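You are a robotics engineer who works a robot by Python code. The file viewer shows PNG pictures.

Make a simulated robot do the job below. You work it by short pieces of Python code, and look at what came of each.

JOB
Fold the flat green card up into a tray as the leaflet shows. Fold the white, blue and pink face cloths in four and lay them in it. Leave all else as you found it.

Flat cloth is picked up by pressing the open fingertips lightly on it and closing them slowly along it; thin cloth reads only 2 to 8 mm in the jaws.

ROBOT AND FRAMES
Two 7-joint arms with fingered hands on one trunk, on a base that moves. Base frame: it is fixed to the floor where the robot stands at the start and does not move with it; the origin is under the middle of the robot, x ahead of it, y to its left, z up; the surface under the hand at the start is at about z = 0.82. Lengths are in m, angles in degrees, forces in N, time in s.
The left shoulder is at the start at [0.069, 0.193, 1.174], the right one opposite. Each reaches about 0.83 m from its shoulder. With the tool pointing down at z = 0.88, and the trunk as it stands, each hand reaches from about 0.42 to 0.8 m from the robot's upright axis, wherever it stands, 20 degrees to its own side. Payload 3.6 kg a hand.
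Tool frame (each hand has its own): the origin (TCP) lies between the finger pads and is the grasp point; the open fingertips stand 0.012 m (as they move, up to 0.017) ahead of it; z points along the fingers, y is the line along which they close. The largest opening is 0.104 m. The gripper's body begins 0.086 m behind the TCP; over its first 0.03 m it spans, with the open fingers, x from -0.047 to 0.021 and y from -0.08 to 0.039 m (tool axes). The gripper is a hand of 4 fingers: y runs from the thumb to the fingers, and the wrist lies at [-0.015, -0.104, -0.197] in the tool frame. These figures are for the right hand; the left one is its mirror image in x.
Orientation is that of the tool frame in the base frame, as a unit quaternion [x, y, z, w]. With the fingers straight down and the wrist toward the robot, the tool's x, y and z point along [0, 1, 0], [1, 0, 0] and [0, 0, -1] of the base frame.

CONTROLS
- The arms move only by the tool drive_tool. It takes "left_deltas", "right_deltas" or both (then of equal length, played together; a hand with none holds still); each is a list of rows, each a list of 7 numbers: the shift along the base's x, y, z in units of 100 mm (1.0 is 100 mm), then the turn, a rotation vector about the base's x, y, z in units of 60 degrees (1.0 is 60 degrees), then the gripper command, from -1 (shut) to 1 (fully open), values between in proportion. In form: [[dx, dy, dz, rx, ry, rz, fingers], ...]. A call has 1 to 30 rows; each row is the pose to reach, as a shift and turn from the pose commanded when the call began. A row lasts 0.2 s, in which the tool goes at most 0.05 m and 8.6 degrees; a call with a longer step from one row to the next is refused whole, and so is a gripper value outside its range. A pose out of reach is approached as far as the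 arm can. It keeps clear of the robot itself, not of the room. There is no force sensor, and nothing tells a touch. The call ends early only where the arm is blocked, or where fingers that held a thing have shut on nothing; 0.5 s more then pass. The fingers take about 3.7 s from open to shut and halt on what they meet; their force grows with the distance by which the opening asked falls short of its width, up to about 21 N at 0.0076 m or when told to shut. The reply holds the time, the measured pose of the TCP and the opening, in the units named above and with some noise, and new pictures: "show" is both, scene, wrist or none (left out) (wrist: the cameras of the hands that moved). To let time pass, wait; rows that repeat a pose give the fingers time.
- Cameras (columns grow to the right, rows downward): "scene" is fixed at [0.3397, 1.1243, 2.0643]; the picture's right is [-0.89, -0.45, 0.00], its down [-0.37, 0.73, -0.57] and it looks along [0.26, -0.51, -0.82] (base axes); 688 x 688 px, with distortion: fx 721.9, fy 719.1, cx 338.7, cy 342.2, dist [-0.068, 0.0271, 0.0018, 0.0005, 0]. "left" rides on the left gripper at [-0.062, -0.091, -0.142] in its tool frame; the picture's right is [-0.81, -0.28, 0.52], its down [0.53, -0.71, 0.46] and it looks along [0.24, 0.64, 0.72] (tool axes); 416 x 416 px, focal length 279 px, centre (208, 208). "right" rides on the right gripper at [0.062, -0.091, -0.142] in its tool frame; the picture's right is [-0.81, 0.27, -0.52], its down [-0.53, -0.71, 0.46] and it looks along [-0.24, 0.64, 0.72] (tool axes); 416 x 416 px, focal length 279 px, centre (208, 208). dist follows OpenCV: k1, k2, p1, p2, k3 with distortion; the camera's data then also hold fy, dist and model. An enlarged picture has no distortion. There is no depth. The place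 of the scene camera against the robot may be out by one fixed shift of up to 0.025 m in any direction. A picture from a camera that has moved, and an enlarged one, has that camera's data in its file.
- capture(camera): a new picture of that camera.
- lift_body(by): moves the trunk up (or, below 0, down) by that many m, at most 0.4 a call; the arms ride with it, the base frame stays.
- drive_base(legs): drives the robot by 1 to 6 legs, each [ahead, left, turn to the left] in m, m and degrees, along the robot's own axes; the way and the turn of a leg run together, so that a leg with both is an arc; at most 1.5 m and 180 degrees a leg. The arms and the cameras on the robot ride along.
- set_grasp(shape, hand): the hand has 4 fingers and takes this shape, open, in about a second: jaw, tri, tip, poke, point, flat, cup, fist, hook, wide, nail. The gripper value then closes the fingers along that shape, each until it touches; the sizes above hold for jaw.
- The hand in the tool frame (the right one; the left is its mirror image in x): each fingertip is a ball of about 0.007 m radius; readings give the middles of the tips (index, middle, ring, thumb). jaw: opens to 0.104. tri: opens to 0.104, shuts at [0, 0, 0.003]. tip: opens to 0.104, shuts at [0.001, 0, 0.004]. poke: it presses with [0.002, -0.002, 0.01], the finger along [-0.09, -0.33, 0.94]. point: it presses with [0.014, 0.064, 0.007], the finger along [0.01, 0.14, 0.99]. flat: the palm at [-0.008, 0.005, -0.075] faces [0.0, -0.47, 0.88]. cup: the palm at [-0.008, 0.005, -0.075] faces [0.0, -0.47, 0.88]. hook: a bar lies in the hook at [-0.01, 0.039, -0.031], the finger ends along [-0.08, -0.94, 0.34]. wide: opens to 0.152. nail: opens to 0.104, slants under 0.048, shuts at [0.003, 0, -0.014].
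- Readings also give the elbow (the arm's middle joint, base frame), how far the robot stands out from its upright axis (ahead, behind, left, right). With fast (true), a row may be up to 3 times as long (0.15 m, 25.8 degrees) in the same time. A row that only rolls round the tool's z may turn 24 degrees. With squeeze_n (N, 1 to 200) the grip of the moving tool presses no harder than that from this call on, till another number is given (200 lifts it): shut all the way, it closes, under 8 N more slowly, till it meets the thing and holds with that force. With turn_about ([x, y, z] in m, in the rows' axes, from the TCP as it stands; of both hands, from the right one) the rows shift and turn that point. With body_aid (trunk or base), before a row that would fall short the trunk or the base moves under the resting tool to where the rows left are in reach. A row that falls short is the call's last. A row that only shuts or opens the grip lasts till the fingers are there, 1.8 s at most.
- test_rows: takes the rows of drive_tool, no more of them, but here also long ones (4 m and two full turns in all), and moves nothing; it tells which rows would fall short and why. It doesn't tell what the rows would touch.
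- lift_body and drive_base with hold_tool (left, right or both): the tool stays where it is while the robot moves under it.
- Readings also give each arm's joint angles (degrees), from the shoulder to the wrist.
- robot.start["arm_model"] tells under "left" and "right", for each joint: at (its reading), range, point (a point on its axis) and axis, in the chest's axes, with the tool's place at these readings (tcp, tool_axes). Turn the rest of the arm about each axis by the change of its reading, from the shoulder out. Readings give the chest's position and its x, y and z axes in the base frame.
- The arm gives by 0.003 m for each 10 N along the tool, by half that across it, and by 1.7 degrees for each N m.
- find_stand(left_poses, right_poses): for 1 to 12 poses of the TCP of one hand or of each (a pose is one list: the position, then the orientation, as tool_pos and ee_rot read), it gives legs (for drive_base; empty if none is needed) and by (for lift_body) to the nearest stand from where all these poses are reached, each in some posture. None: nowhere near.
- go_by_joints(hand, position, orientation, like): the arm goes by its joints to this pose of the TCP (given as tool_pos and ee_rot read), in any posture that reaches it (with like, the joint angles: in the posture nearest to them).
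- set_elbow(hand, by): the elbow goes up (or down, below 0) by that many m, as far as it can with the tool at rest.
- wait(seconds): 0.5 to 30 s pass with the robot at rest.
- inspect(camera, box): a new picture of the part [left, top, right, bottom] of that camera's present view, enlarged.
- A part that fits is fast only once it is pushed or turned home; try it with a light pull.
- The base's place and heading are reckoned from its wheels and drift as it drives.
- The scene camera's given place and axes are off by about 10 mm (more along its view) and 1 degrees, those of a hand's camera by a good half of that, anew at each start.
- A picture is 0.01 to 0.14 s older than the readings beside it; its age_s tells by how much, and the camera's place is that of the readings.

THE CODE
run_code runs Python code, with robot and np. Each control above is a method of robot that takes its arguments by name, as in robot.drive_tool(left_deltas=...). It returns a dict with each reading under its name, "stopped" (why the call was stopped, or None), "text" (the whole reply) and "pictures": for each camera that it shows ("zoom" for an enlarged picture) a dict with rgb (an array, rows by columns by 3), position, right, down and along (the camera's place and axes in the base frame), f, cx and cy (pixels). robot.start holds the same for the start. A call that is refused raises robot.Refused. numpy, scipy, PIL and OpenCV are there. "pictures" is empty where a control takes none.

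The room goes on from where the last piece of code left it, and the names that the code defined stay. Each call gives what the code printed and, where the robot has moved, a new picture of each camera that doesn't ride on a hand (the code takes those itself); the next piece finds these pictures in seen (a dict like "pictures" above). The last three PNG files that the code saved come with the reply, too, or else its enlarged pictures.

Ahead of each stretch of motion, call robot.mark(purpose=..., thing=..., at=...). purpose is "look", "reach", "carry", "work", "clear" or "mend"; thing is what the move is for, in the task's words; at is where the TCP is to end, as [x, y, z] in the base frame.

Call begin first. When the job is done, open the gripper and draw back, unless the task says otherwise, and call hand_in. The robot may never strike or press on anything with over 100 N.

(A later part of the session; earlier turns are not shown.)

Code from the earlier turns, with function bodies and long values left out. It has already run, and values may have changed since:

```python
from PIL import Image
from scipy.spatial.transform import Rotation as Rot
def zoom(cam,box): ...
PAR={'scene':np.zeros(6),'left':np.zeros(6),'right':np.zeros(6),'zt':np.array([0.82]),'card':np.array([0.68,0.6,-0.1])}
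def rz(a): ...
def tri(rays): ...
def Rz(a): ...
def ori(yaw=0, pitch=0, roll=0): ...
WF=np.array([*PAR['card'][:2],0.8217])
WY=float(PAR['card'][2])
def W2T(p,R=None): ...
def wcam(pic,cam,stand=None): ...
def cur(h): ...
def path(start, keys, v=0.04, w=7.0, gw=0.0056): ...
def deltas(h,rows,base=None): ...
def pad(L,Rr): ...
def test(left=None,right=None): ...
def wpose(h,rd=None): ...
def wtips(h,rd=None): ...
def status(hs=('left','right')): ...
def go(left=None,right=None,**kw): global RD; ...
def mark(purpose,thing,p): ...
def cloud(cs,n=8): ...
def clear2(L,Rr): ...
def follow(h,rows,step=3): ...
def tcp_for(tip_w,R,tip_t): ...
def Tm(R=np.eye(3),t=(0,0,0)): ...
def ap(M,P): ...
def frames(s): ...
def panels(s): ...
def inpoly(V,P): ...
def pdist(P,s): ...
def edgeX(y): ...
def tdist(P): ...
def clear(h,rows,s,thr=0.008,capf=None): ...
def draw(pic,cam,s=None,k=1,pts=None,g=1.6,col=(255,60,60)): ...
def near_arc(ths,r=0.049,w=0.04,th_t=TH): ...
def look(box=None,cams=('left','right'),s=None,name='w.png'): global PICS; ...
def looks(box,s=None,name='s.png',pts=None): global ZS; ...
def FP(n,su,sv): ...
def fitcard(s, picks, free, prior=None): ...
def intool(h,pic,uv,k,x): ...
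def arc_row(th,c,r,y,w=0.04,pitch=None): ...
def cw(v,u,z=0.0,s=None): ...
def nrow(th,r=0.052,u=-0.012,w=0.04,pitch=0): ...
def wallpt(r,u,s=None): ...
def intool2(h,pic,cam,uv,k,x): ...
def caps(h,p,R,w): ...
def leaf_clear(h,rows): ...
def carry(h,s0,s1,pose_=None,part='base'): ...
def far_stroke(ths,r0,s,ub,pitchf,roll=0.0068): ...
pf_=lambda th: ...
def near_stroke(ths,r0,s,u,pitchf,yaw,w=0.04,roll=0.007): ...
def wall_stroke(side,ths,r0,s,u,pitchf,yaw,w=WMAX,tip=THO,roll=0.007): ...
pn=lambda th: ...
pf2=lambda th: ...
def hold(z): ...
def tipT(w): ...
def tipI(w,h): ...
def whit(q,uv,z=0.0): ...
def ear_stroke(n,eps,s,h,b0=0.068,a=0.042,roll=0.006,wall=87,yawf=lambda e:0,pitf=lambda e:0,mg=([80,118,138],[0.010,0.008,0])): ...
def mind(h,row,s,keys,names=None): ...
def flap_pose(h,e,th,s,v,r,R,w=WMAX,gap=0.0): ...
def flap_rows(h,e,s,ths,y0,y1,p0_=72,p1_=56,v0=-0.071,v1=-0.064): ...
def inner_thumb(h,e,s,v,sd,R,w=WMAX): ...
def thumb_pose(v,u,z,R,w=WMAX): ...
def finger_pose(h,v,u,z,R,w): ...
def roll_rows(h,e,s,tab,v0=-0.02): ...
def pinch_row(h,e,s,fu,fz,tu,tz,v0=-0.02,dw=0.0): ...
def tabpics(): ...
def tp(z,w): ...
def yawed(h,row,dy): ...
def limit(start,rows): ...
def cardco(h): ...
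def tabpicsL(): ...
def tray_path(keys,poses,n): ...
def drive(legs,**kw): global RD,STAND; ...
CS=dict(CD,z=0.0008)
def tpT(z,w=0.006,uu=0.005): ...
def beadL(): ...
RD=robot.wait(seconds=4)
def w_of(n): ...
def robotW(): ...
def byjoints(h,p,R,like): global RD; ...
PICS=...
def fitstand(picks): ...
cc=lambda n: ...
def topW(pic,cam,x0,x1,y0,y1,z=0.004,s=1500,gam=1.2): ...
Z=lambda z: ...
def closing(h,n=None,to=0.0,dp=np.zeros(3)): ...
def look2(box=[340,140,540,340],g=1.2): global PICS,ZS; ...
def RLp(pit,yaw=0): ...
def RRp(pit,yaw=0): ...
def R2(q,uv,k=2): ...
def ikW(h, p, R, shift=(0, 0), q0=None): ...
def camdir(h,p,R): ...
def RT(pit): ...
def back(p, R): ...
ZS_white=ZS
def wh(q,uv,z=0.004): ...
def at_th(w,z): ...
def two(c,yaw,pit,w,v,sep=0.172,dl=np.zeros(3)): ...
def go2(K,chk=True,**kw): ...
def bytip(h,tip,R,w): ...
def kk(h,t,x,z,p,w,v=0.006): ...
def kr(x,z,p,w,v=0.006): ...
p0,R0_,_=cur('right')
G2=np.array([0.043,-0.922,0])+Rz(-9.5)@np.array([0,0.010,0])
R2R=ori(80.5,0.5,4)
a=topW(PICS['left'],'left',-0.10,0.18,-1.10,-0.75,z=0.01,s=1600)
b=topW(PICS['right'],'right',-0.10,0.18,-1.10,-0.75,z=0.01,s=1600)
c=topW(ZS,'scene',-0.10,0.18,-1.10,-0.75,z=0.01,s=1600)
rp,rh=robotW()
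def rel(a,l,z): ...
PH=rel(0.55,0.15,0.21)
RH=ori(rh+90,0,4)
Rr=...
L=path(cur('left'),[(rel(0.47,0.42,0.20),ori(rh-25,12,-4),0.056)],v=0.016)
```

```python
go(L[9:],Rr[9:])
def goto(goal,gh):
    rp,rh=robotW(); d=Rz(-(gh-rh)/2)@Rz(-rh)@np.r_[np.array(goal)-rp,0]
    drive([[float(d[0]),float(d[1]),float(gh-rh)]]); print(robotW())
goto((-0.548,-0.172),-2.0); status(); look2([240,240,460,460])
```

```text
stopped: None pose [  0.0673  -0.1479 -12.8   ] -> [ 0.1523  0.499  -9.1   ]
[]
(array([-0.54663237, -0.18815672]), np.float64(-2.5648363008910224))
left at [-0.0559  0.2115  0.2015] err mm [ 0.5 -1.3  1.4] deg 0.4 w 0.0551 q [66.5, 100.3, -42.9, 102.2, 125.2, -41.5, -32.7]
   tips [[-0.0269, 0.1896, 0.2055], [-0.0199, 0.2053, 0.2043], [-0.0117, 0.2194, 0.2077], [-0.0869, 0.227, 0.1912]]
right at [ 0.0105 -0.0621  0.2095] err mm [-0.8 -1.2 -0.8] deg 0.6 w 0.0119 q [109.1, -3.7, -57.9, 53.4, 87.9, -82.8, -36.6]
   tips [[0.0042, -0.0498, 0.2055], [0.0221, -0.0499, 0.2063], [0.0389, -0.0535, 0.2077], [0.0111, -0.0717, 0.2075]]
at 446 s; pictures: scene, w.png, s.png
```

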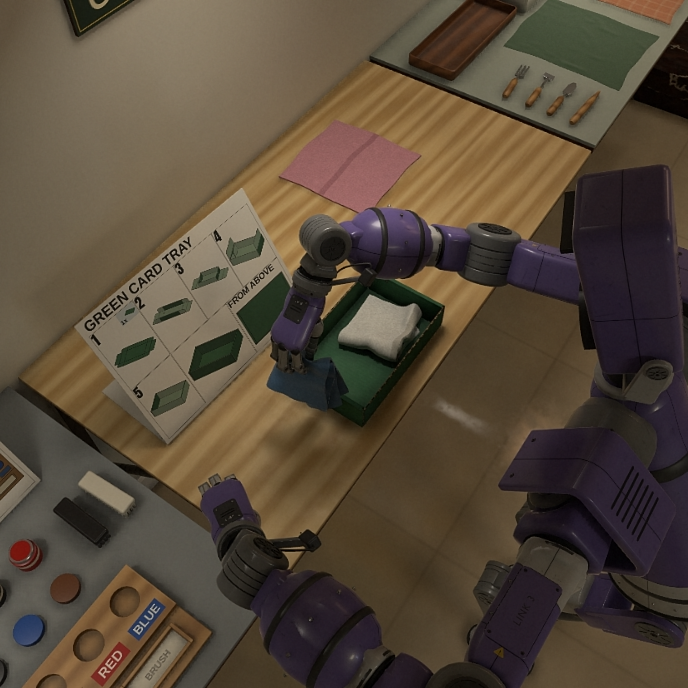

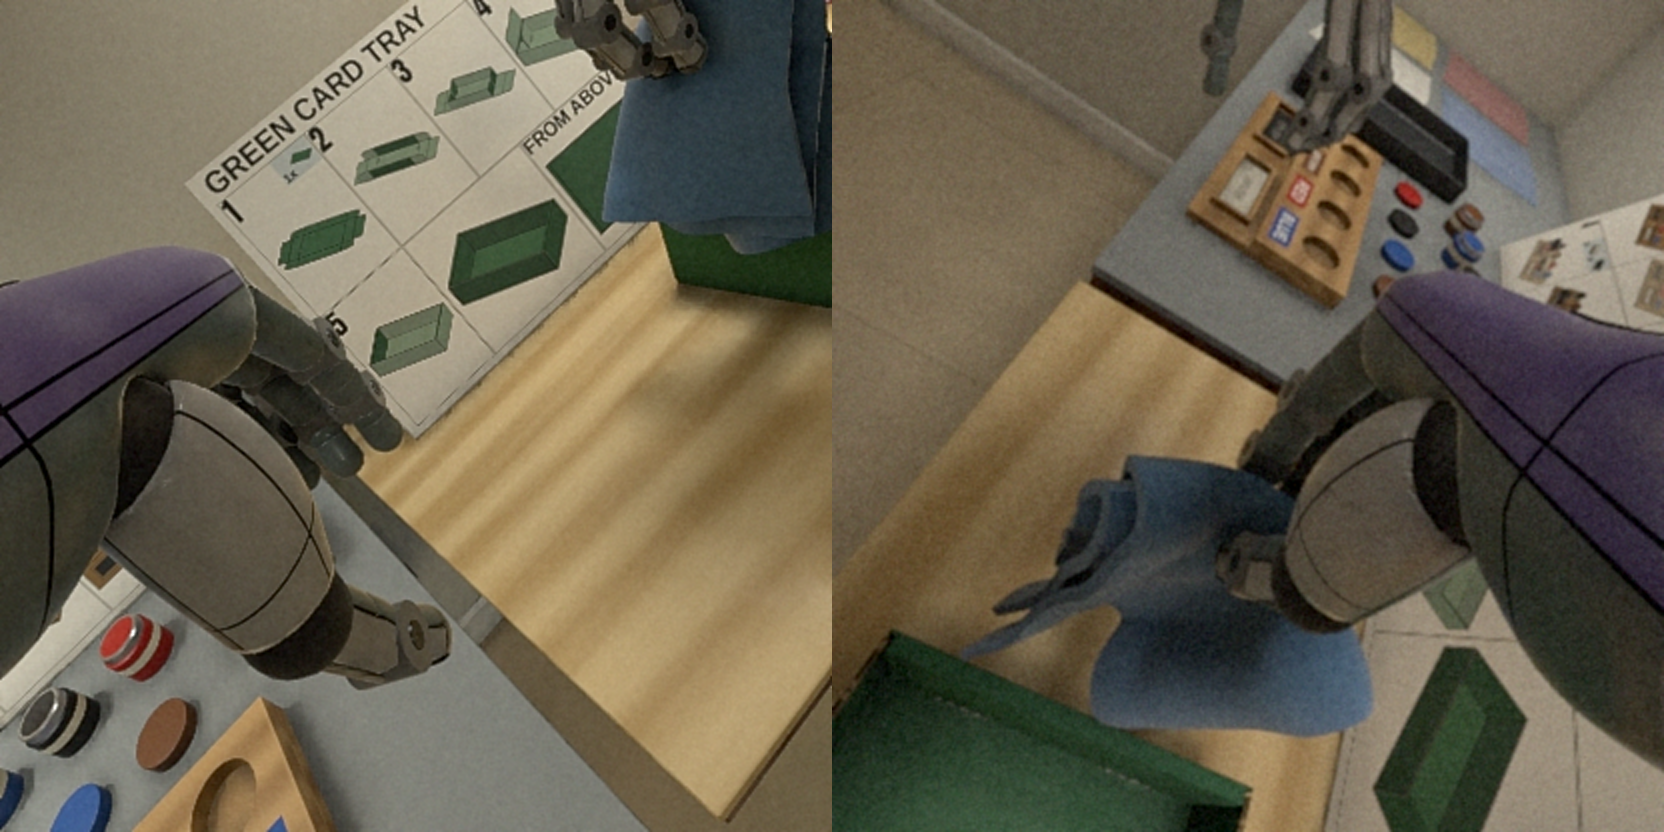

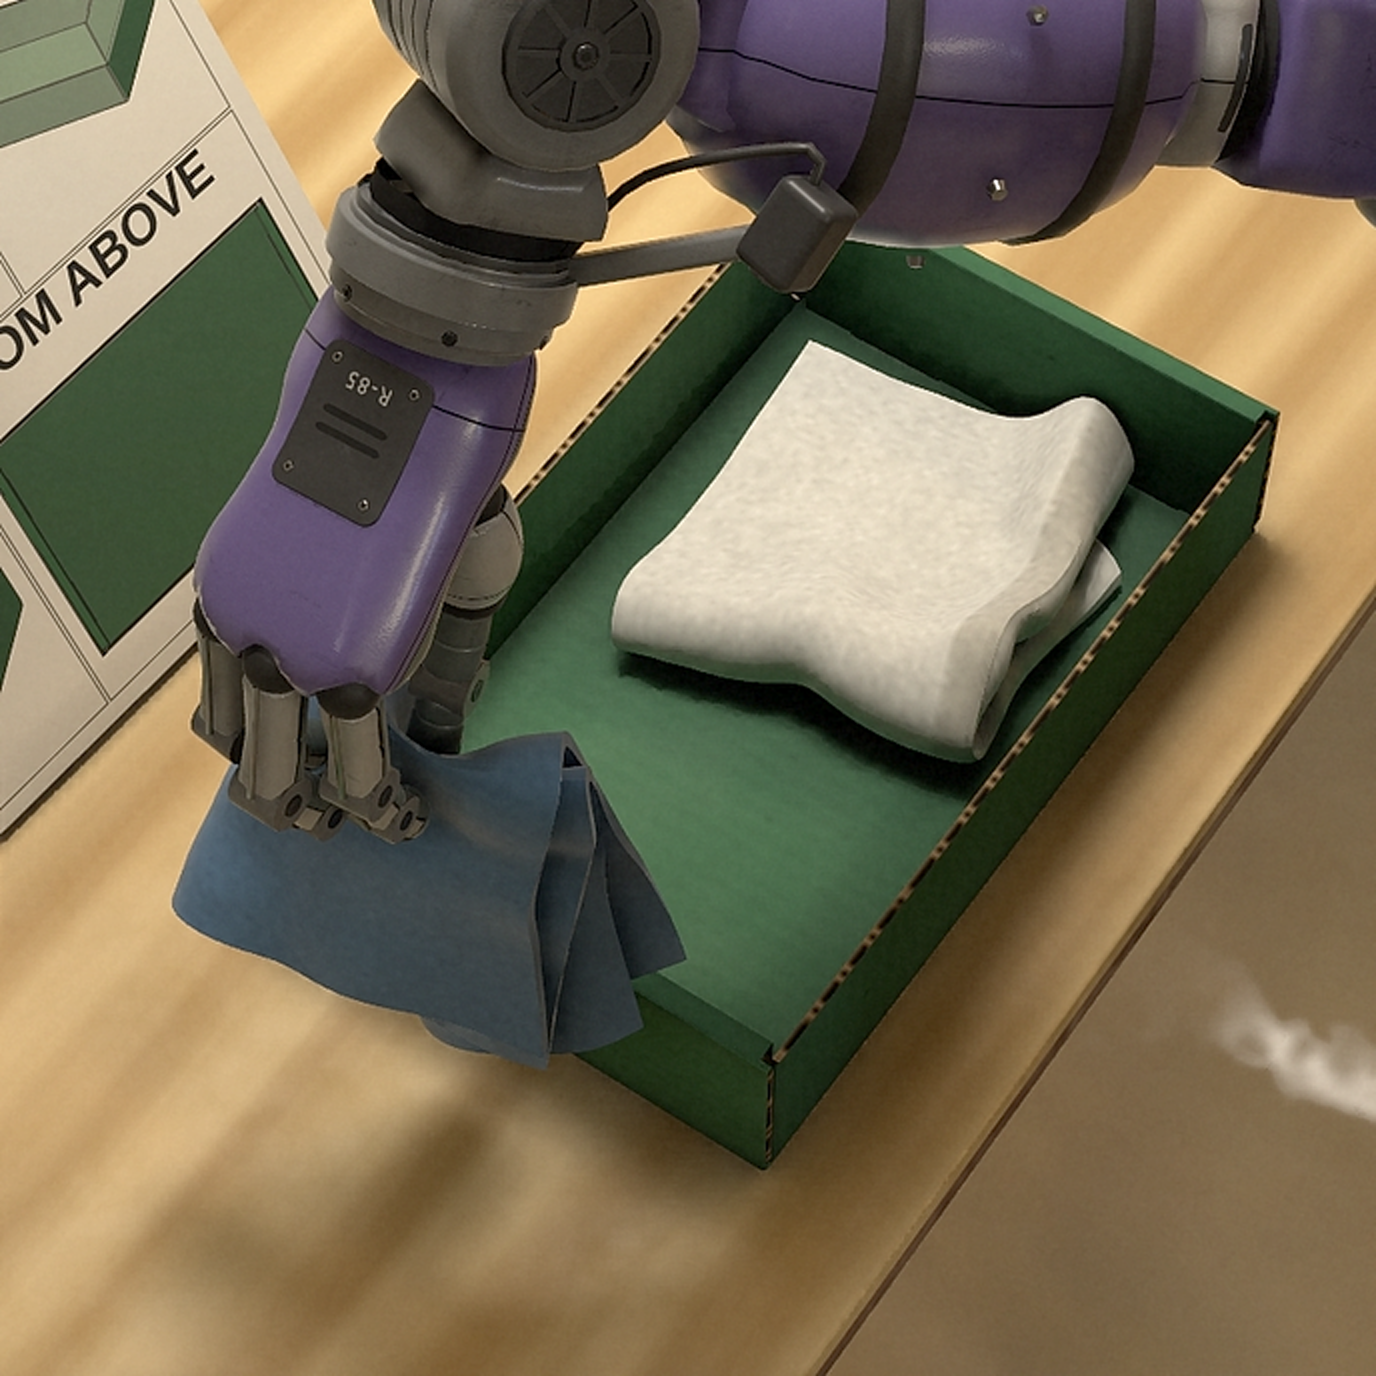

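```python
LF={n:rz(-WY)@(PAR['f_'+n]-WF) for n in('leafB','leafC','leafTL')}; print({k:v.round(3) for k,v in LF.items()})
qs=wcam(ZS_white,'scene')
def w3(q,uv,z): return whit(q,(np.array(uv)+.5)/2-.5,z)
cNL=w3(qs,(603,1232),0.066); cFL=w3(qs,(32,892),0.066); cFLb=w3(qs,(52,1020),0.0); cNLi=w3(qs,(606,1212),0.066)
cNR=w3(qs,(1188,478),0.066); cFR=w3(qs,(650,194),0.066)
print(cNL.round(3),cFL.round(3),cFLb.round(3),cNR.round(3),cFR.round(3),cw(-0.09,0.148,0.066).round(3),cw(0.09,0.148,0.066).round(3))
bl_=LF['leafB'] if LF['leafB'][1]>LF['leafC'][1] else LF['leafC']
fitstand([(PICS['left'],'left',2,[((415,437),bl_),((185,183),LF['leafTL']),((678,283),cFLb)]),(PICS['right'],'right',2,[((60,632),cNL),((419,790),cFL)])])
print(robotW()); status()
qs=wcam(ZS,'scene'); qr=wcam(PICS['right'],'right'); ql=wcam(PICS['left'],'left'); p=wpose('right')[0]
for a,b in[((686,958),(132,657)),((642,1028),(162,606))]:
    P_,e=tri([R2(qs,a),R2(qr,b)]); print(np.round(P_-p,3),e)
for a,b in[((174,905),(604,218)),((545,1068),(812,236))]:
    P_,e=tri([R2(qs,a),R2(ql,b)]); print(np.round(P_-p,3),e)
o,d=R2(qr,(270,735))
for t in(0.20,0.22,0.24,0.26): print(t,np.round(o+d*t-p,3),round(np.linalg.norm(o+d*t-p),3))
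```

```text
{'leafB': array([ 0.197, -0.135,  0.023]), 'leafC': array([ 0.183, -0.268,  0.023]), 'leafTL': array([0.362, 0.117, 0.264])}
[-0.08  -0.1    0.066] [ 0.104 -0.107  0.066] [ 0.104 -0.107  0.   ] [-0.093 -0.395  0.066] [ 0.09  -0.404  0.066] [-0.079 -0.103  0.066] [ 0.101 -0.109  0.066]
[-0.0017934  -0.00182912  0.01420639] [[181.4, -196.1], [-1.0, -0.5], [-0.3, 0.7], [-0.5, 0.1], [0.7, -1.2]]
(array([-0.54535554, -0.18731545]), np.float64(-2.674593248388075))
left at [-0.0539  0.2114  0.2015] err mm [ 0.5 -1.3  1.4] deg 0.4 w 0.0551 q [66.5, 100.3, -42.9, 102.2, 125.2, -41.5, -32.7]
   tips [[-0.0249, 0.1895, 0.2055], [-0.0179, 0.2051, 0.2043], [-0.0096, 0.2193, 0.2077], [-0.0849, 0.227, 0.1912]]
right at [ 0.0121 -0.0624  0.2095] err mm [-0.8 -1.2 -0.8] deg 0.6 w 0.0119 q [109.1, -3.7, -57.9, 53.4, 87.9, -82.8, -36.6]
   tips [[0.0058, -0.05, 0.2055], [0.0237, -0.0501, 0.2063], [0.0405, -0.0538, 0.2077], [0.0126, -0.0719, 0.2075]]
[-0.06  -0.041 -0.115] [0.0001, 0.0001]
[-0.059 -0.018 -0.122] [0.0001, 0.0001]
[ 0.063  0.037 -0.082] [0.0026, 0.0026]
[-0.049  0.016 -0.104] [0.0013, 0.0013]
0.2 [-0.012 -0.059 -0.043] 0.074
0.22 [-0.007 -0.057 -0.062] 0.084
0.24 [-0.003 -0.054 -0.081] 0.098
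0.26 [ 0.002 -0.052 -0.101] 0.113
at 446 s; pictures: none, as the robot has not moved
```

```python
def RTr(pit): return ori(88,pit,4)
keys=[(0.02,-0.040,0.19,1),(0.023,-0.036,0.152,3),(0.023,-0.07,0.127,8),(0.021,-0.118,0.115,13),(0.019,-0.168,0.097,18),(0.018,-0.208,0.072,20),(0.017,-0.236,0.052,20)]
Rr=path(cur('right'),[(np.array(k[:3]),RTr(k[3]),0.0,0.018) for k in keys])
clear2(None,Rr); clear('right',Rr,CS,0.035); leaf_clear('right',Rr); follow('right',Rr,4); test(None,Rr)
mark('carry','blue face cloth',np.array(keys[-1][:3]))
go(None,Rr); status(); look2([270,260,460,450])
```

```text
hand-hand clearance (0.179, 2, 'index1', 'mid0')
right near: {'Lt': (0.0348, 9, 'mid2'), 'Li': (0.0348, 9, 'mid2')}
leaflet clearance 0.129
   0 [111.  -6. -62.  48.  92. -80. -39.] 0.0 17
   4 [105.  -4. -66.  48.  95. -71. -46.] 0.0 19
   8 [ 95.  10. -59.  62.  97. -70. -51.] 0.0 33
   12 [ 87.  18. -51.  65. 101. -73. -60.] 0.0 41
   16 [ 81.  22. -46.  62. 102. -76. -70.] 0.0 39
test 17 rows: every row is in reach
right fingertips at the last pose, as now bent (base frame): [[0.7, 0.4, 0.874], [0.717, 0.398, 0.875], [0.734, 0.392, 0.874], [0.704, 0.379, 0.868]]
left at [-0.0538  0.212   0.2016] err mm [ 0.6 -0.7  1.5] deg 0.4 w 0.0551 q [66.6, 100.4, -42.9, 102.2, 125.3, -41.5, -32.6]
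   tips [[-0.0247, 0.1901, 0.2056], [-0.0178, 0.2057, 0.2044], [-0.0095, 0.2199, 0.2078], [-0.0847, 0.2276, 0.1913]]
right at [ 0.0159 -0.2369  0.0511] err mm [-1.1 -0.9 -0.9] deg 0.4 w 0.0119 q [88.4, 27.1, -62.9, 62.9, 116.1, -68.1, -72.5]
   tips [[0.0092, -0.2234, 0.0517], [0.0279, -0.2232, 0.0521], [0.0442, -0.228, 0.0527], [0.0157, -0.2438, 0.0465]]
at 453 s; pictures: scene, w.png, s.png
```

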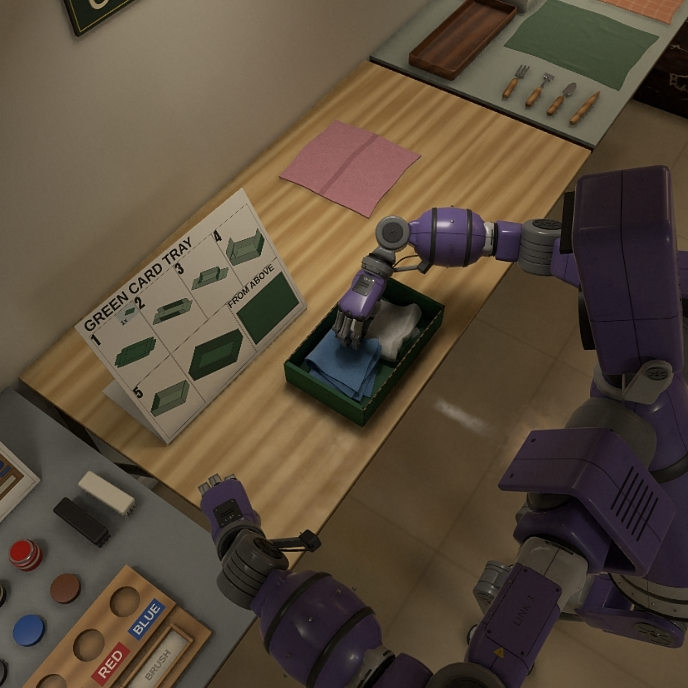

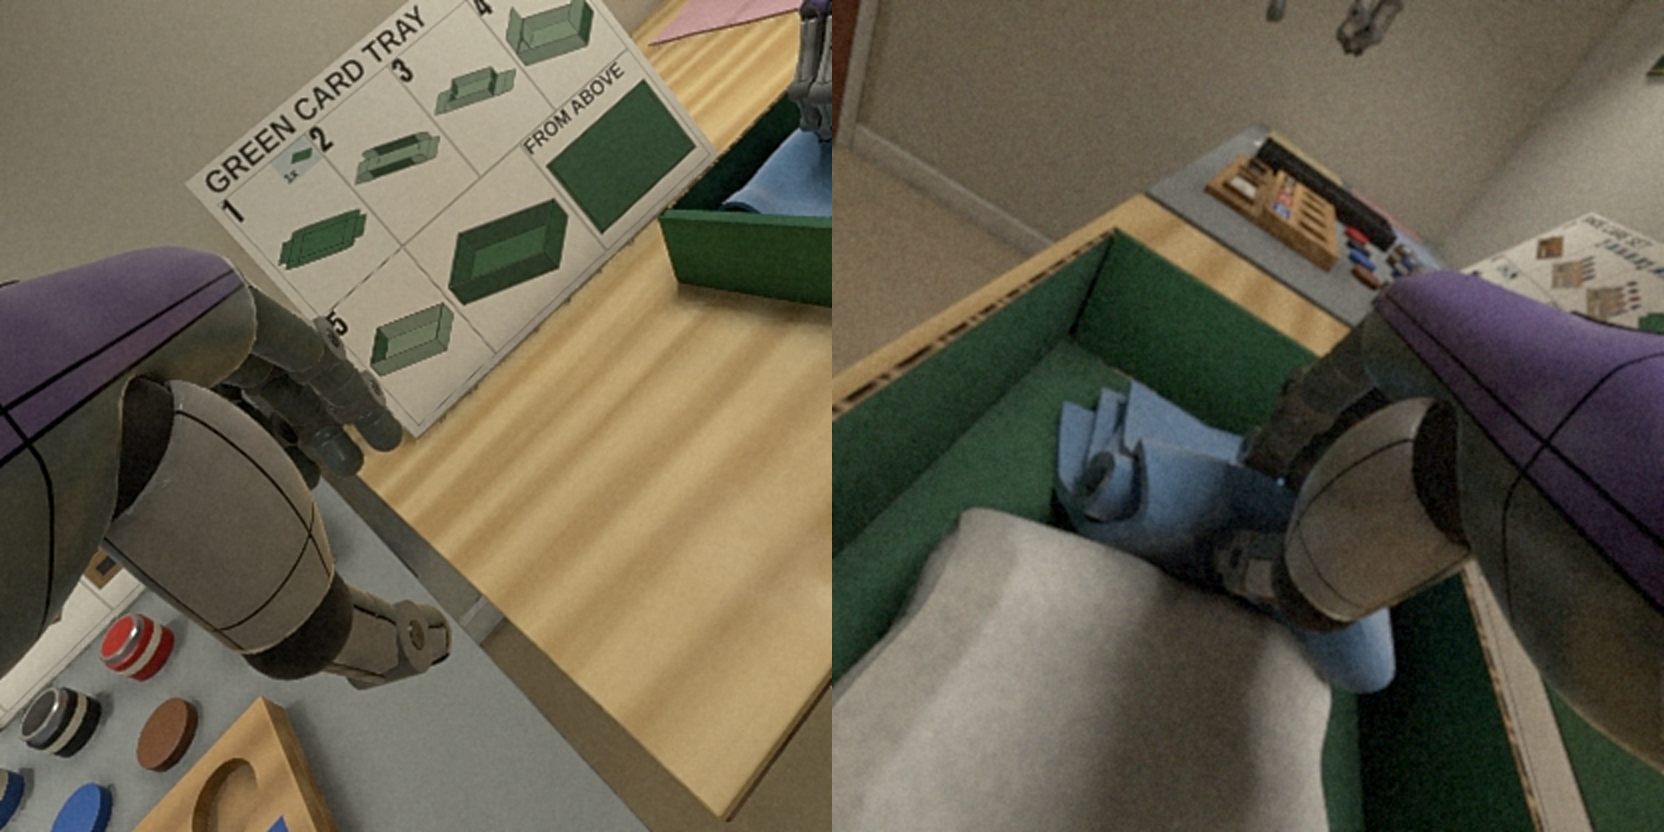

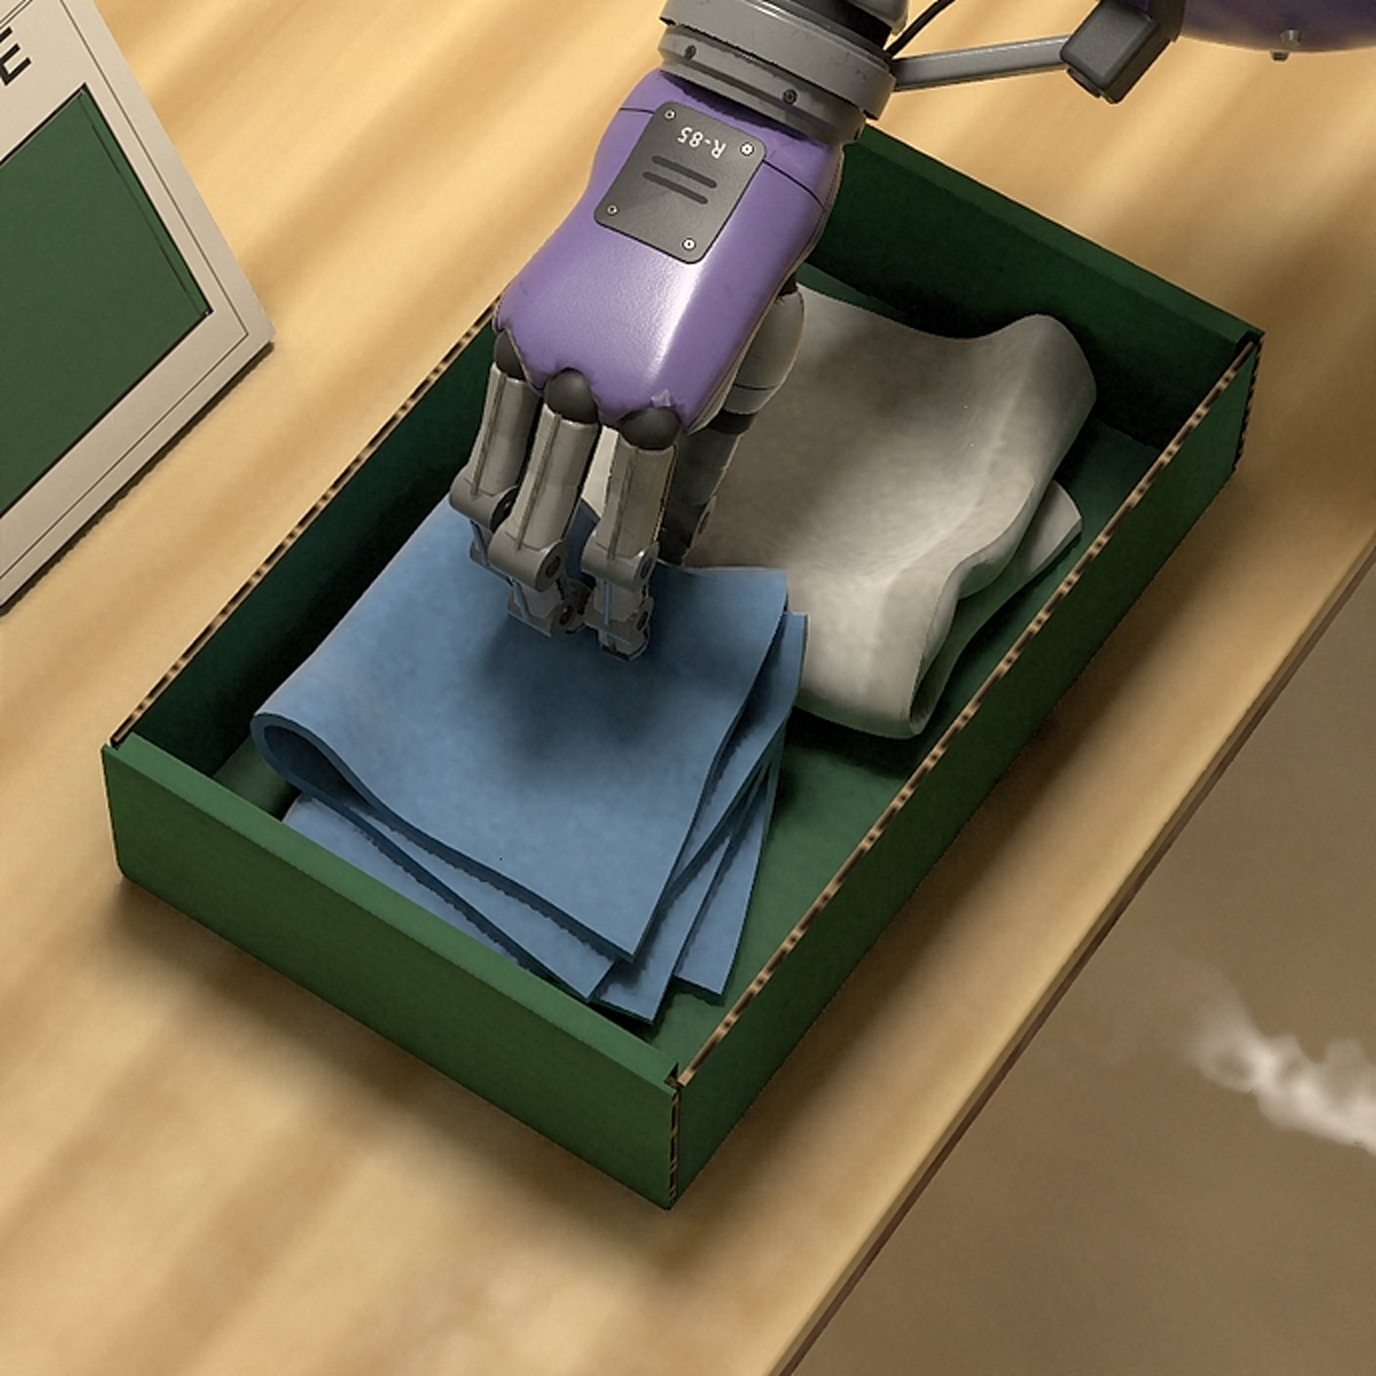

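```python
keys=[(0.017,-0.226,0.040,20,0.0,0.008),(0.017,-0.226,0.043,15,0.018,0.02),(0.017,-0.228,0.050,8,0.034,0.02),(0.016,-0.228,0.072,4,0.05,0.025),(0.01,-0.26,0.13,4,0.056,0.035)]
Rr=path(cur('right'),[(np.array(k[:3]),RTr(k[3]),k[4],k[5]) for k in keys])
clear('right',Rr,CS,0.03)
go(None,Rr[:2])
mark('clear','blue face cloth',np.array(keys[-1][:3]))
go(None,Rr[2:]); status(); look2([270,260,460,450])
```

```text
right near: {'base': (0.0255, 1, 'th2'), 'table': (0.0271, 1, 'th2')}
left at [-0.0539  0.212   0.2012] err mm [ 0.5 -0.7  1.1] deg 0.4 w 0.0551 q [66.6, 100.4, -42.9, 102.2, 125.3, -41.5, -32.7]
   tips [[-0.0248, 0.1901, 0.2052], [-0.0179, 0.2057, 0.2039], [-0.0096, 0.2199, 0.2073], [-0.0849, 0.2276, 0.1909]]
right at [ 0.0088 -0.2608  0.1289] err mm [-1.2 -0.8 -1.1] deg 0.9 w 0.0545 q [102.6, 30.8, -69.9, 74.0, 108.0, -74.3, -52.7]
   tips [[0.0038, -0.2258, 0.1277], [0.022, -0.2259, 0.1263], [0.0384, -0.2259, 0.1299], [0.0073, -0.2966, 0.1236]]
at 457 s; pictures: scene, w.png, s.png
```

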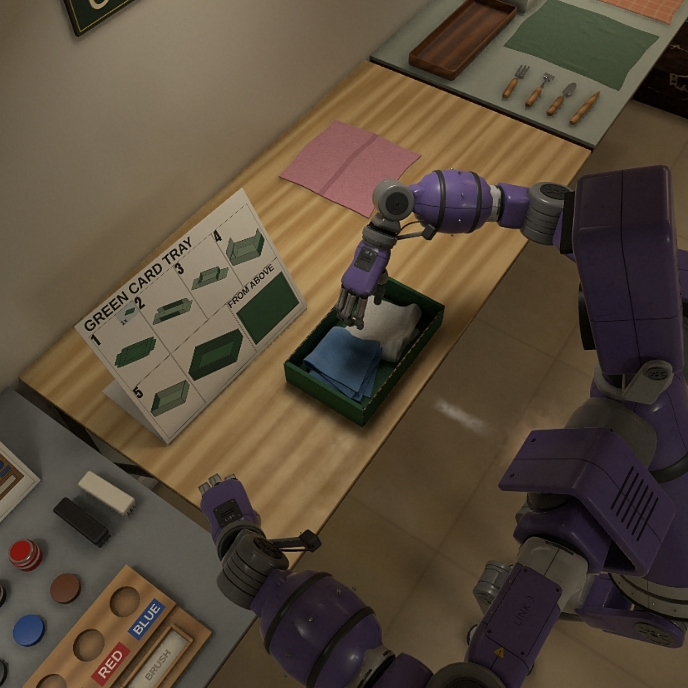

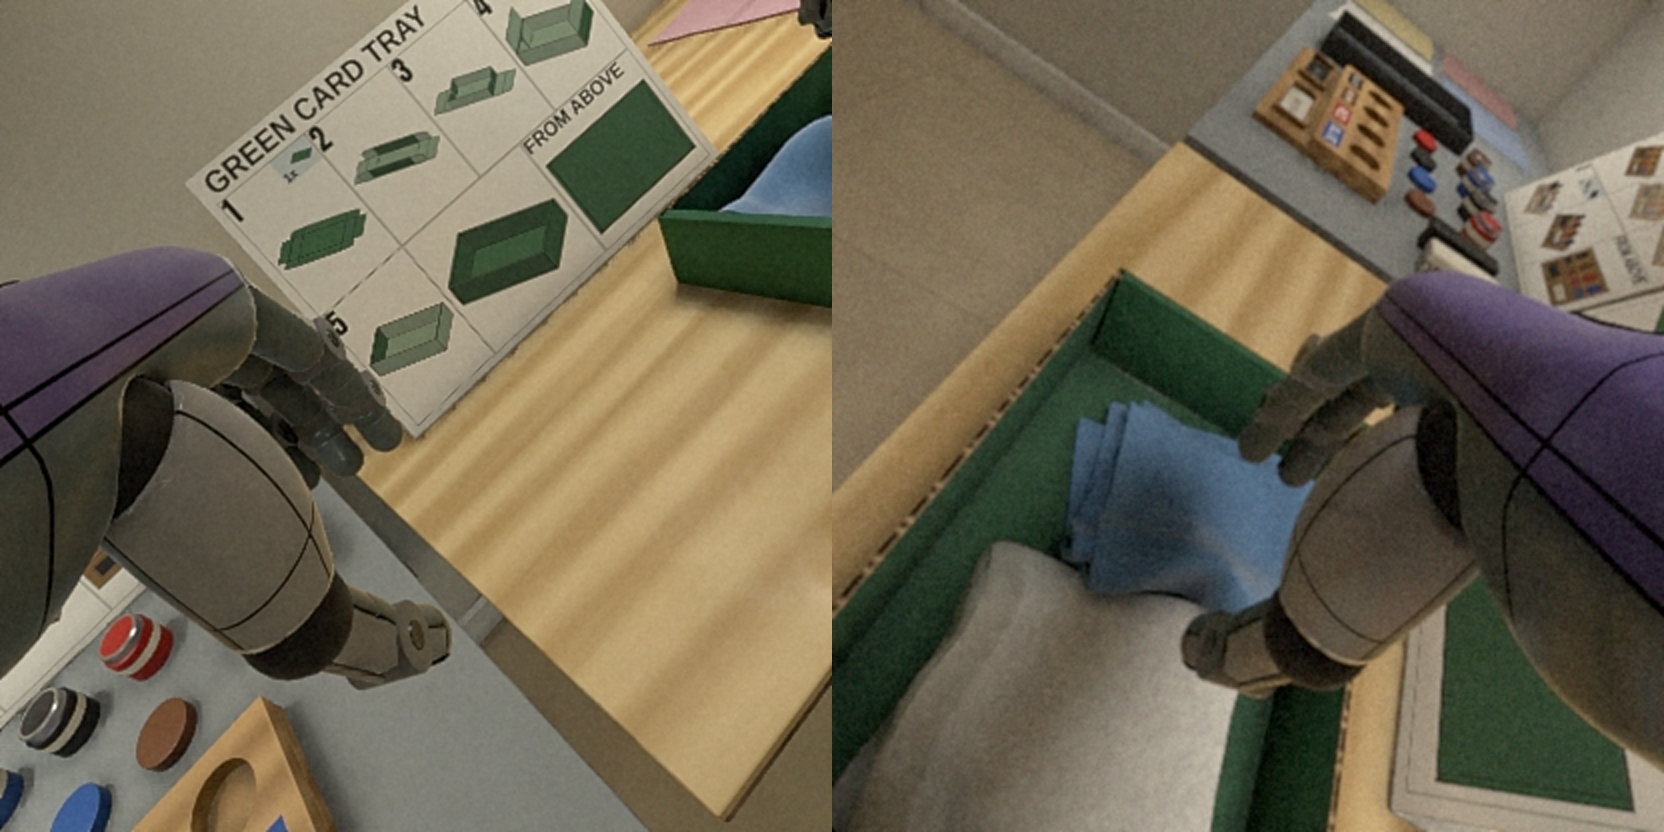

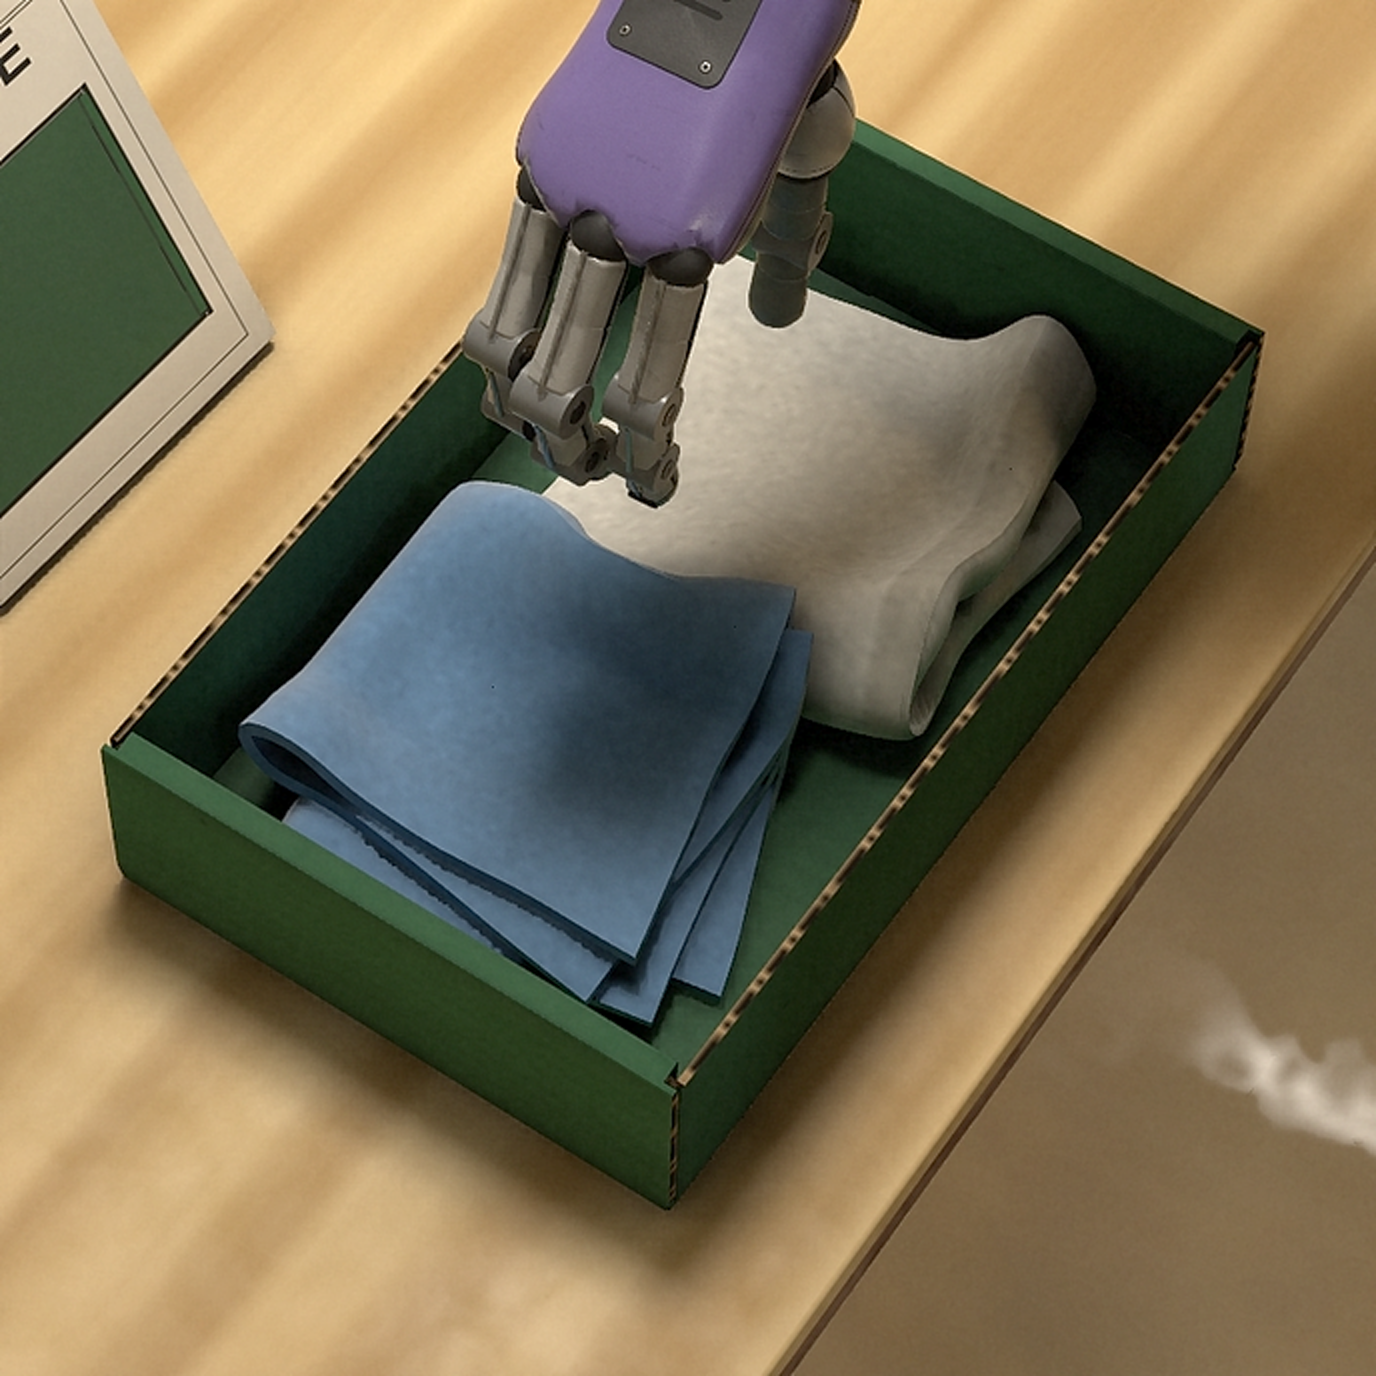

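```python
qs=wcam(ZS,'scene'); qr=wcam(PICS['right'],'right'); ql=wcam(PICS['left'],'left')
CB=[]
for a,b,z in[((636,954),(297,404),0.022),((588,997),(313,402),0.017),((652,1018),(280,403),0.011),((721,993),(247,419),0.006)]:
    P_,e=tri([R2(qs,a),R2(qr,b)]); print(np.round(P_,3),e,np.round(w3(qs,a,z),3)); CB.append(w3(qs,a,z))
print('spread',max(np.linalg.norm(a[:2]-b[:2]) for a in CB for b in CB))
for n,a,b in[('blue fold near',(795,587),(259,590)),('white fold corner',(917,715),(160,548))]:
    P_,e=tri([R2(qs,a),R2(qr,b)]); print(n,np.round(P_,3),e)
P_,e=tri([R2(qs,(470,483)),R2(ql,(815,122))]); print('blue tube at fold',P_.round(3),e)
rp,rh=robotW()
for X0 in(-0.55,-0.45,-0.42,-0.40,-0.37):
    sh=(X0-rp[0],-0.70-rp[1])
    print(X0,ikW('left',(0.332,-0.618,0.012),RLp(1),sh,[75,29,-58,98,28,-74,53]),ikW('right',(0.332,-0.794,0.012),RRp(1),sh,[69,33,-48,100,28,-74,45]))
print(RD['text'])
```

```text
[-0.039 -0.149  0.024] [0.001, 0.001] [-0.037 -0.15   0.022]
[-0.032 -0.135  0.016] [0.0002, 0.0002] [-0.032 -0.135  0.017]
[-0.048 -0.142  0.009] [0.0004, 0.0004] [-0.048 -0.141  0.011]
[-0.059 -0.161  0.005] [0.0008, 0.0008] [-0.059 -0.16   0.006]
spread 0.03713762940700361
blue fold near [-0.019 -0.263  0.044] [0.0003, 0.0003]
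white fold corner [-0.063 -0.256  0.024] [0.0008, 0.0008]
blue tube at fold [ 0.067 -0.242  0.053] [0.0063, 0.0063]
-0.55 (array([ 98.,  -3., -82.,   2.,  76., -39.,   7.]), np.float64(0.176), 0) (array([ 98.,  -8., -80.,   2.,  66., -38.,  12.]), np.float64(0.1828), 0)
-0.45 (array([102.,  -3., -74.,   2.,  74., -38.,   4.]), np.float64(0.0281), 0) (array([101.,  -8., -74.,   2.,  69., -38.,   7.]), np.float64(0.0517), 0)
-0.42 (array([ 95.,  11., -59.,  36.,  45., -49.,  24.]), np.float64(0.0), 34) (array([100.,  -3., -58.,  13.,  51., -42.,  12.]), np.float64(0.0012), 11)
-0.4 (array([ 91.,  16., -59.,  50.,  42., -54.,  31.]), np.float64(0.0), 39) (array([ 94.,   8., -60.,  40.,  43., -51.,  27.]), np.float64(0.0), 31)
-0.37 (array([ 87.,  22., -60.,  64.,  39., -58.,  38.]), np.float64(0.0), 45) (array([ 89.,  15., -60.,  57.,  38., -57.,  35.]), np.float64(0.0), 38)
time: 456.8
left_tool_pos: [0.6854, 0.8408, 1.0229]
left_ee_rot: [0.879, 0.463, 0.017, 0.112]
left_width: 0.0551
left_shape: jaw
left_fingertips: [[-0.0057, 0.0359, 0.0042], [0.0114, 0.0346, 0.0039], [0.0275, 0.0361, -0.0005], [-0.0003, -0.0361, 0.0027]]
left_joint angles: [66.6, 100.4, -42.9, 102.2, 125.3, -41.5, -32.7]
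left_elbow: [0.298, 0.988, 1.214]
right_tool_pos: [0.6948, 0.364, 0.9506]
right_ee_rot: [0.07, 0.997, 0.036, -0.025]
right_width: 0.0545
right_shape: jaw
right_fingertips: [[0.0059, 0.0346, 0.0039], [-0.0124, 0.035, 0.0043], [-0.0285, 0.0357, -0.0001], [0.0003, -0.0362, 0.0029]]
right_joint angles: [102.6, 30.8, -69.9, 74.0, 108.0, -74.3, -52.7]
right_elbow: [0.4429, 0.122, 1.108]
right joints allow a turn about the tool's z of: [220.0, -60.0]
trunk travel left (down, up): [-0.406, 0.13]
robot x, y, heading: [0.1523, 0.4992, -9.1]
stands out: [0.63, 0.26, 0.6, 0.4]
chest position: [0.2066, 0.4929, 1.1817]
chest axes: [[0.8735, -0.14, -0.4663], [0.1583, 0.9874, 0.0], [0.4604, -0.0738, 0.8846]]
at 457 s; pictures: none, as the robot has not moved
```

```python
pic=robot.capture(camera='scene')['pictures']['scene']; q=wcam(pic,'scene')
o0=np.array([-0.5575,-0.8404,0]); M=Rz(6.2)
def relp(P): return np.round(M@(P-o0),3)
print('toe',relp(whit(q,np.array([569.,450]),-0.79)),'heel',relp(whit(q,np.array([623.,474]),-0.79)))
for n,uv in[('knee',(607,378)),('knee front',(591,372))]:
    for z in(-0.45,-0.40,-0.35,-0.3): print(n,relp(whit(q,np.array(uv,float),z)))
P=[list(map(float,np.r_[W2T(np.array(p),R)[0],Rot.from_matrix(W2T(np.array(p),R)[1]).as_quat()])) for p,R in[((0.332,-0.618,0.012),RLp(1)),((0.332,-0.794,0.012),RRp(1))]]
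print(robot.find_stand(left_poses=[P[0]],right_poses=[P[1]])['text'])
print(robot.start['text'][:900])
z1=zoom('scene',[420,140,688,688]) if False else zoom('scene',[344,344,688,688]); Image.fromarray(draw(z1,'scene',None,1.5,g=1.6)).save('a.png')
```

```text
toe [ 0.086  0.125 -0.79 ] heel [-0.083  0.094 -0.79 ]
knee [ 0.098  0.064 -0.45 ]
knee [ 0.096  0.101 -0.4  ]
knee [ 0.093  0.138 -0.35 ]
knee [ 0.091  0.174 -0.3  ]
knee front [ 0.142  0.074 -0.45 ]
knee front [ 0.138  0.111 -0.4  ]
knee front [ 0.135  0.147 -0.35 ]
knee front [ 0.131  0.183 -0.3  ]
legs: [[0.3, -0.3, 0.0]]
by: -0.1
time: 0.0
left_tool_pos: [0.2932, 0.479, 0.9767]
left_ee_rot: [0.708, 0.706, 0.0, 0.0]
left_width: 0.1036
left_shape: jaw
left_fingertips: [[-0.0065, 0.0583, 0.0031], [0.0102, 0.0587, 0.0045], [0.0279, 0.0601, 0.0007], [-0.0004, -0.0586, 0.0026]]
left_joint angles: [-9.2, 45.7, 70.0, 126.1, 76.2, -90.0, -6.3]
left_elbow: [-0.042, 0.435, 1.009]
right_tool_pos: [0.4962, -0.1054, 0.9441]
right_ee_rot: [0.707, 0.707, 0.0, 0.0]
right_width: 0.1036
right_shape: jaw
right_fingertips: [[0.0059, 0.0581, 0.0029], [-0.0106, 0.0596, 0.0044], [-0.0282, 0.0587, 0.0003], [-0.0005, -0.0591, 0.0023]]
right_joint angles: [83.9, 39.9, -57.5, 124.4, 37.5, -97.7, 64.8]
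right_elbow: [0.29, -0.374, 1.045]
trunk travel left (down, up): [-0.407, 0.129]
robot x, y, heading: [-0.0031, -0.0013, -0.0]
stands out: [0.57, 0.26, 0.55, 0.45]
chest position: [0.0515, 0.0, 1.183]
chest axes: [[0.8855, 0.0, -0.4647], [0.0,
at 457 s; pictures: scene, a.png
```

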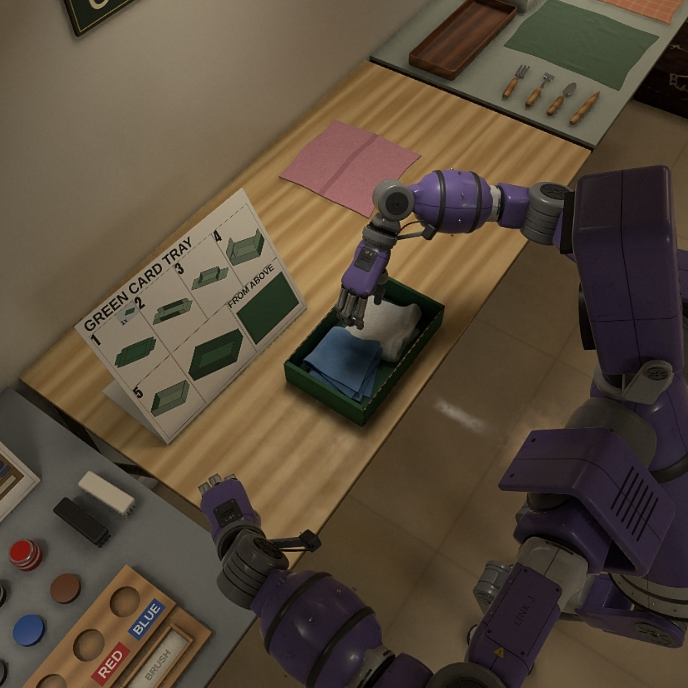

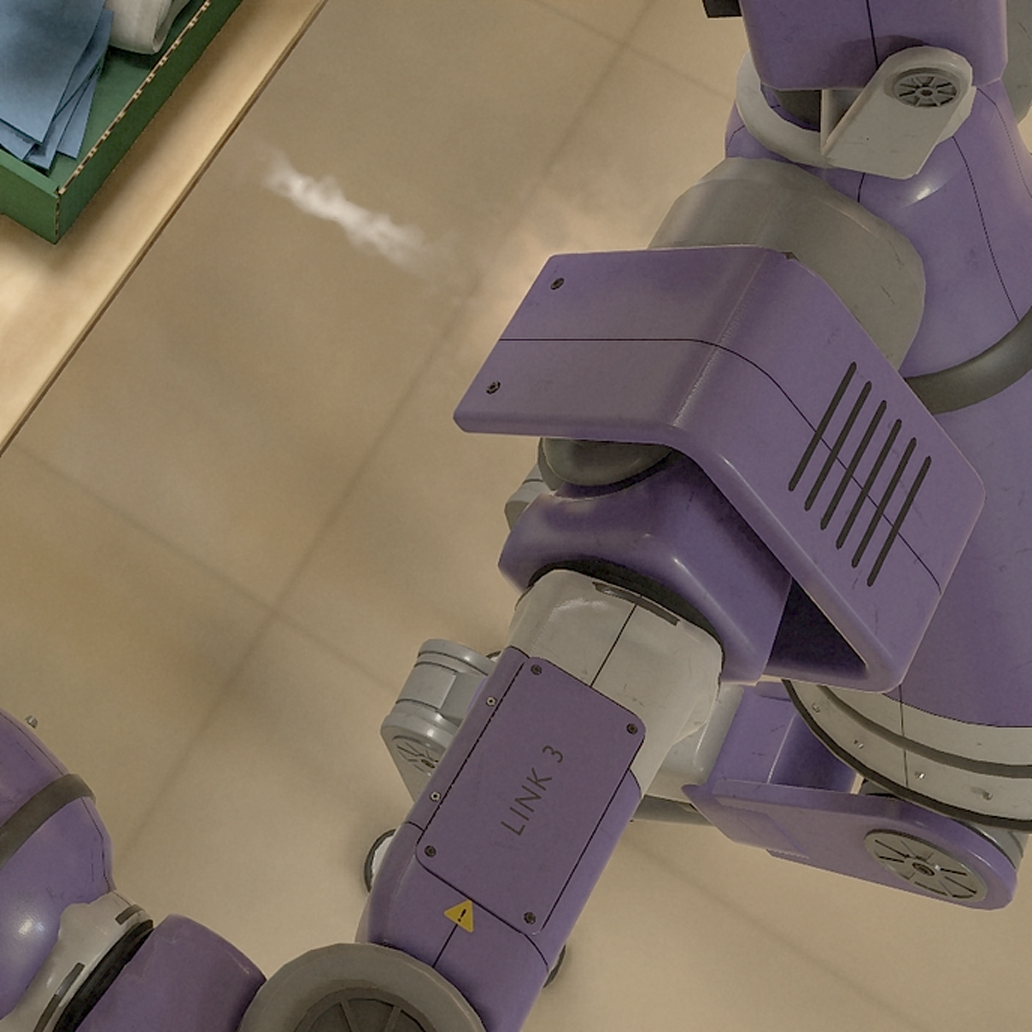

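```python
rp,rh=robotW()
L=path(cur('left'),[(rel(0.55,0.092,0.15),RLp(6,rh),0.056)],v=0.028)
Rr=path(cur('right'),[(rel(0.55,-0.092,0.15),RRp(6,rh),0.056)])
clear2(L,Rr); clear('left',L,CS,0.04); clear('right',Rr,CS,0.04); leaf_clear('left',L); follow('left',L,4); follow('right',Rr,4); test(L,Rr)
mark('reach','pink face cloth',np.array([0.332,-0.618,0.011]))
go(L,Rr)
goto((-0.385,-0.715),0.0); status(); look2([240,240,460,460])
```

```text
hand-hand clearance (0.059, 12, 'cam', 'cam')
left near: {}
right near: {}
leaflet clearance 0.186
   0 [ 68.  99. -44. 106. 118. -41. -24.] 0.0 38
   4 [ 69.  84. -37. 119.  78. -50.  20.] 0.0 25
   8 [ 82.  58. -48. 123.  51. -74.  47.] 0.0 21
   12 [ 95.  42. -66. 117.  42. -82.  64.] 0.0 27
   0 [101.  32. -67.  77. 105. -73. -47.] 0.0 42
   4 [ 97.  41. -65.  96.  86. -61. -10.] 0.0 48
   8 [ 96.  46. -67. 112.  57. -65.  38.] 0.0 32
   12 [100.  44. -72. 118.  43. -81.  69.] 0.0 26
test 13 rows: every row is in reach
left fingertips at the last pose, as now bent (base frame): [[0.743, 0.487, 0.974], [0.747, 0.505, 0.972], [0.752, 0.52, 0.975], [0.676, 0.51, 0.966]]
right fingertips at the last pose, as now bent (base frame): [[0.716, 0.323, 0.971], [0.714, 0.305, 0.97], [0.712, 0.289, 0.973], [0.645, 0.324, 0.964]]
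stopped: None pose [ 0.1523  0.4992 -9.1   ] -> [ 0.2469 -0.038  -7.1   ]
[]
(array([-0.39125433, -0.71035558]), np.float64(-0.6745932483880753))
left at [ 0.1597 -0.627   0.1511] err mm [ 0.4 -1.3  1.1] deg 0.3 w 0.0551 q [81.7, 35.7, -49.0, 117.4, 35.5, -89.8, 53.7]
   tips [[0.195, -0.6366, 0.1512], [0.1955, -0.6195, 0.1501], [0.1983, -0.6033, 0.1535], [0.1242, -0.6239, 0.1446]]
right at [ 0.1566 -0.8108  0.1487] err mm [-0.6 -0.9 -0.8] deg 0.4 w 0.0551 q [103.0, 44.4, -75.8, 117.6, 43.7, -78.9, 70.3]
   tips [[0.1911, -0.8031, 0.1487], [0.1925, -0.8213, 0.1472], [0.1936, -0.8376, 0.1506], [0.1209, -0.8119, 0.1422]]
at 465 s; pictures: scene, w.png, s.png
```

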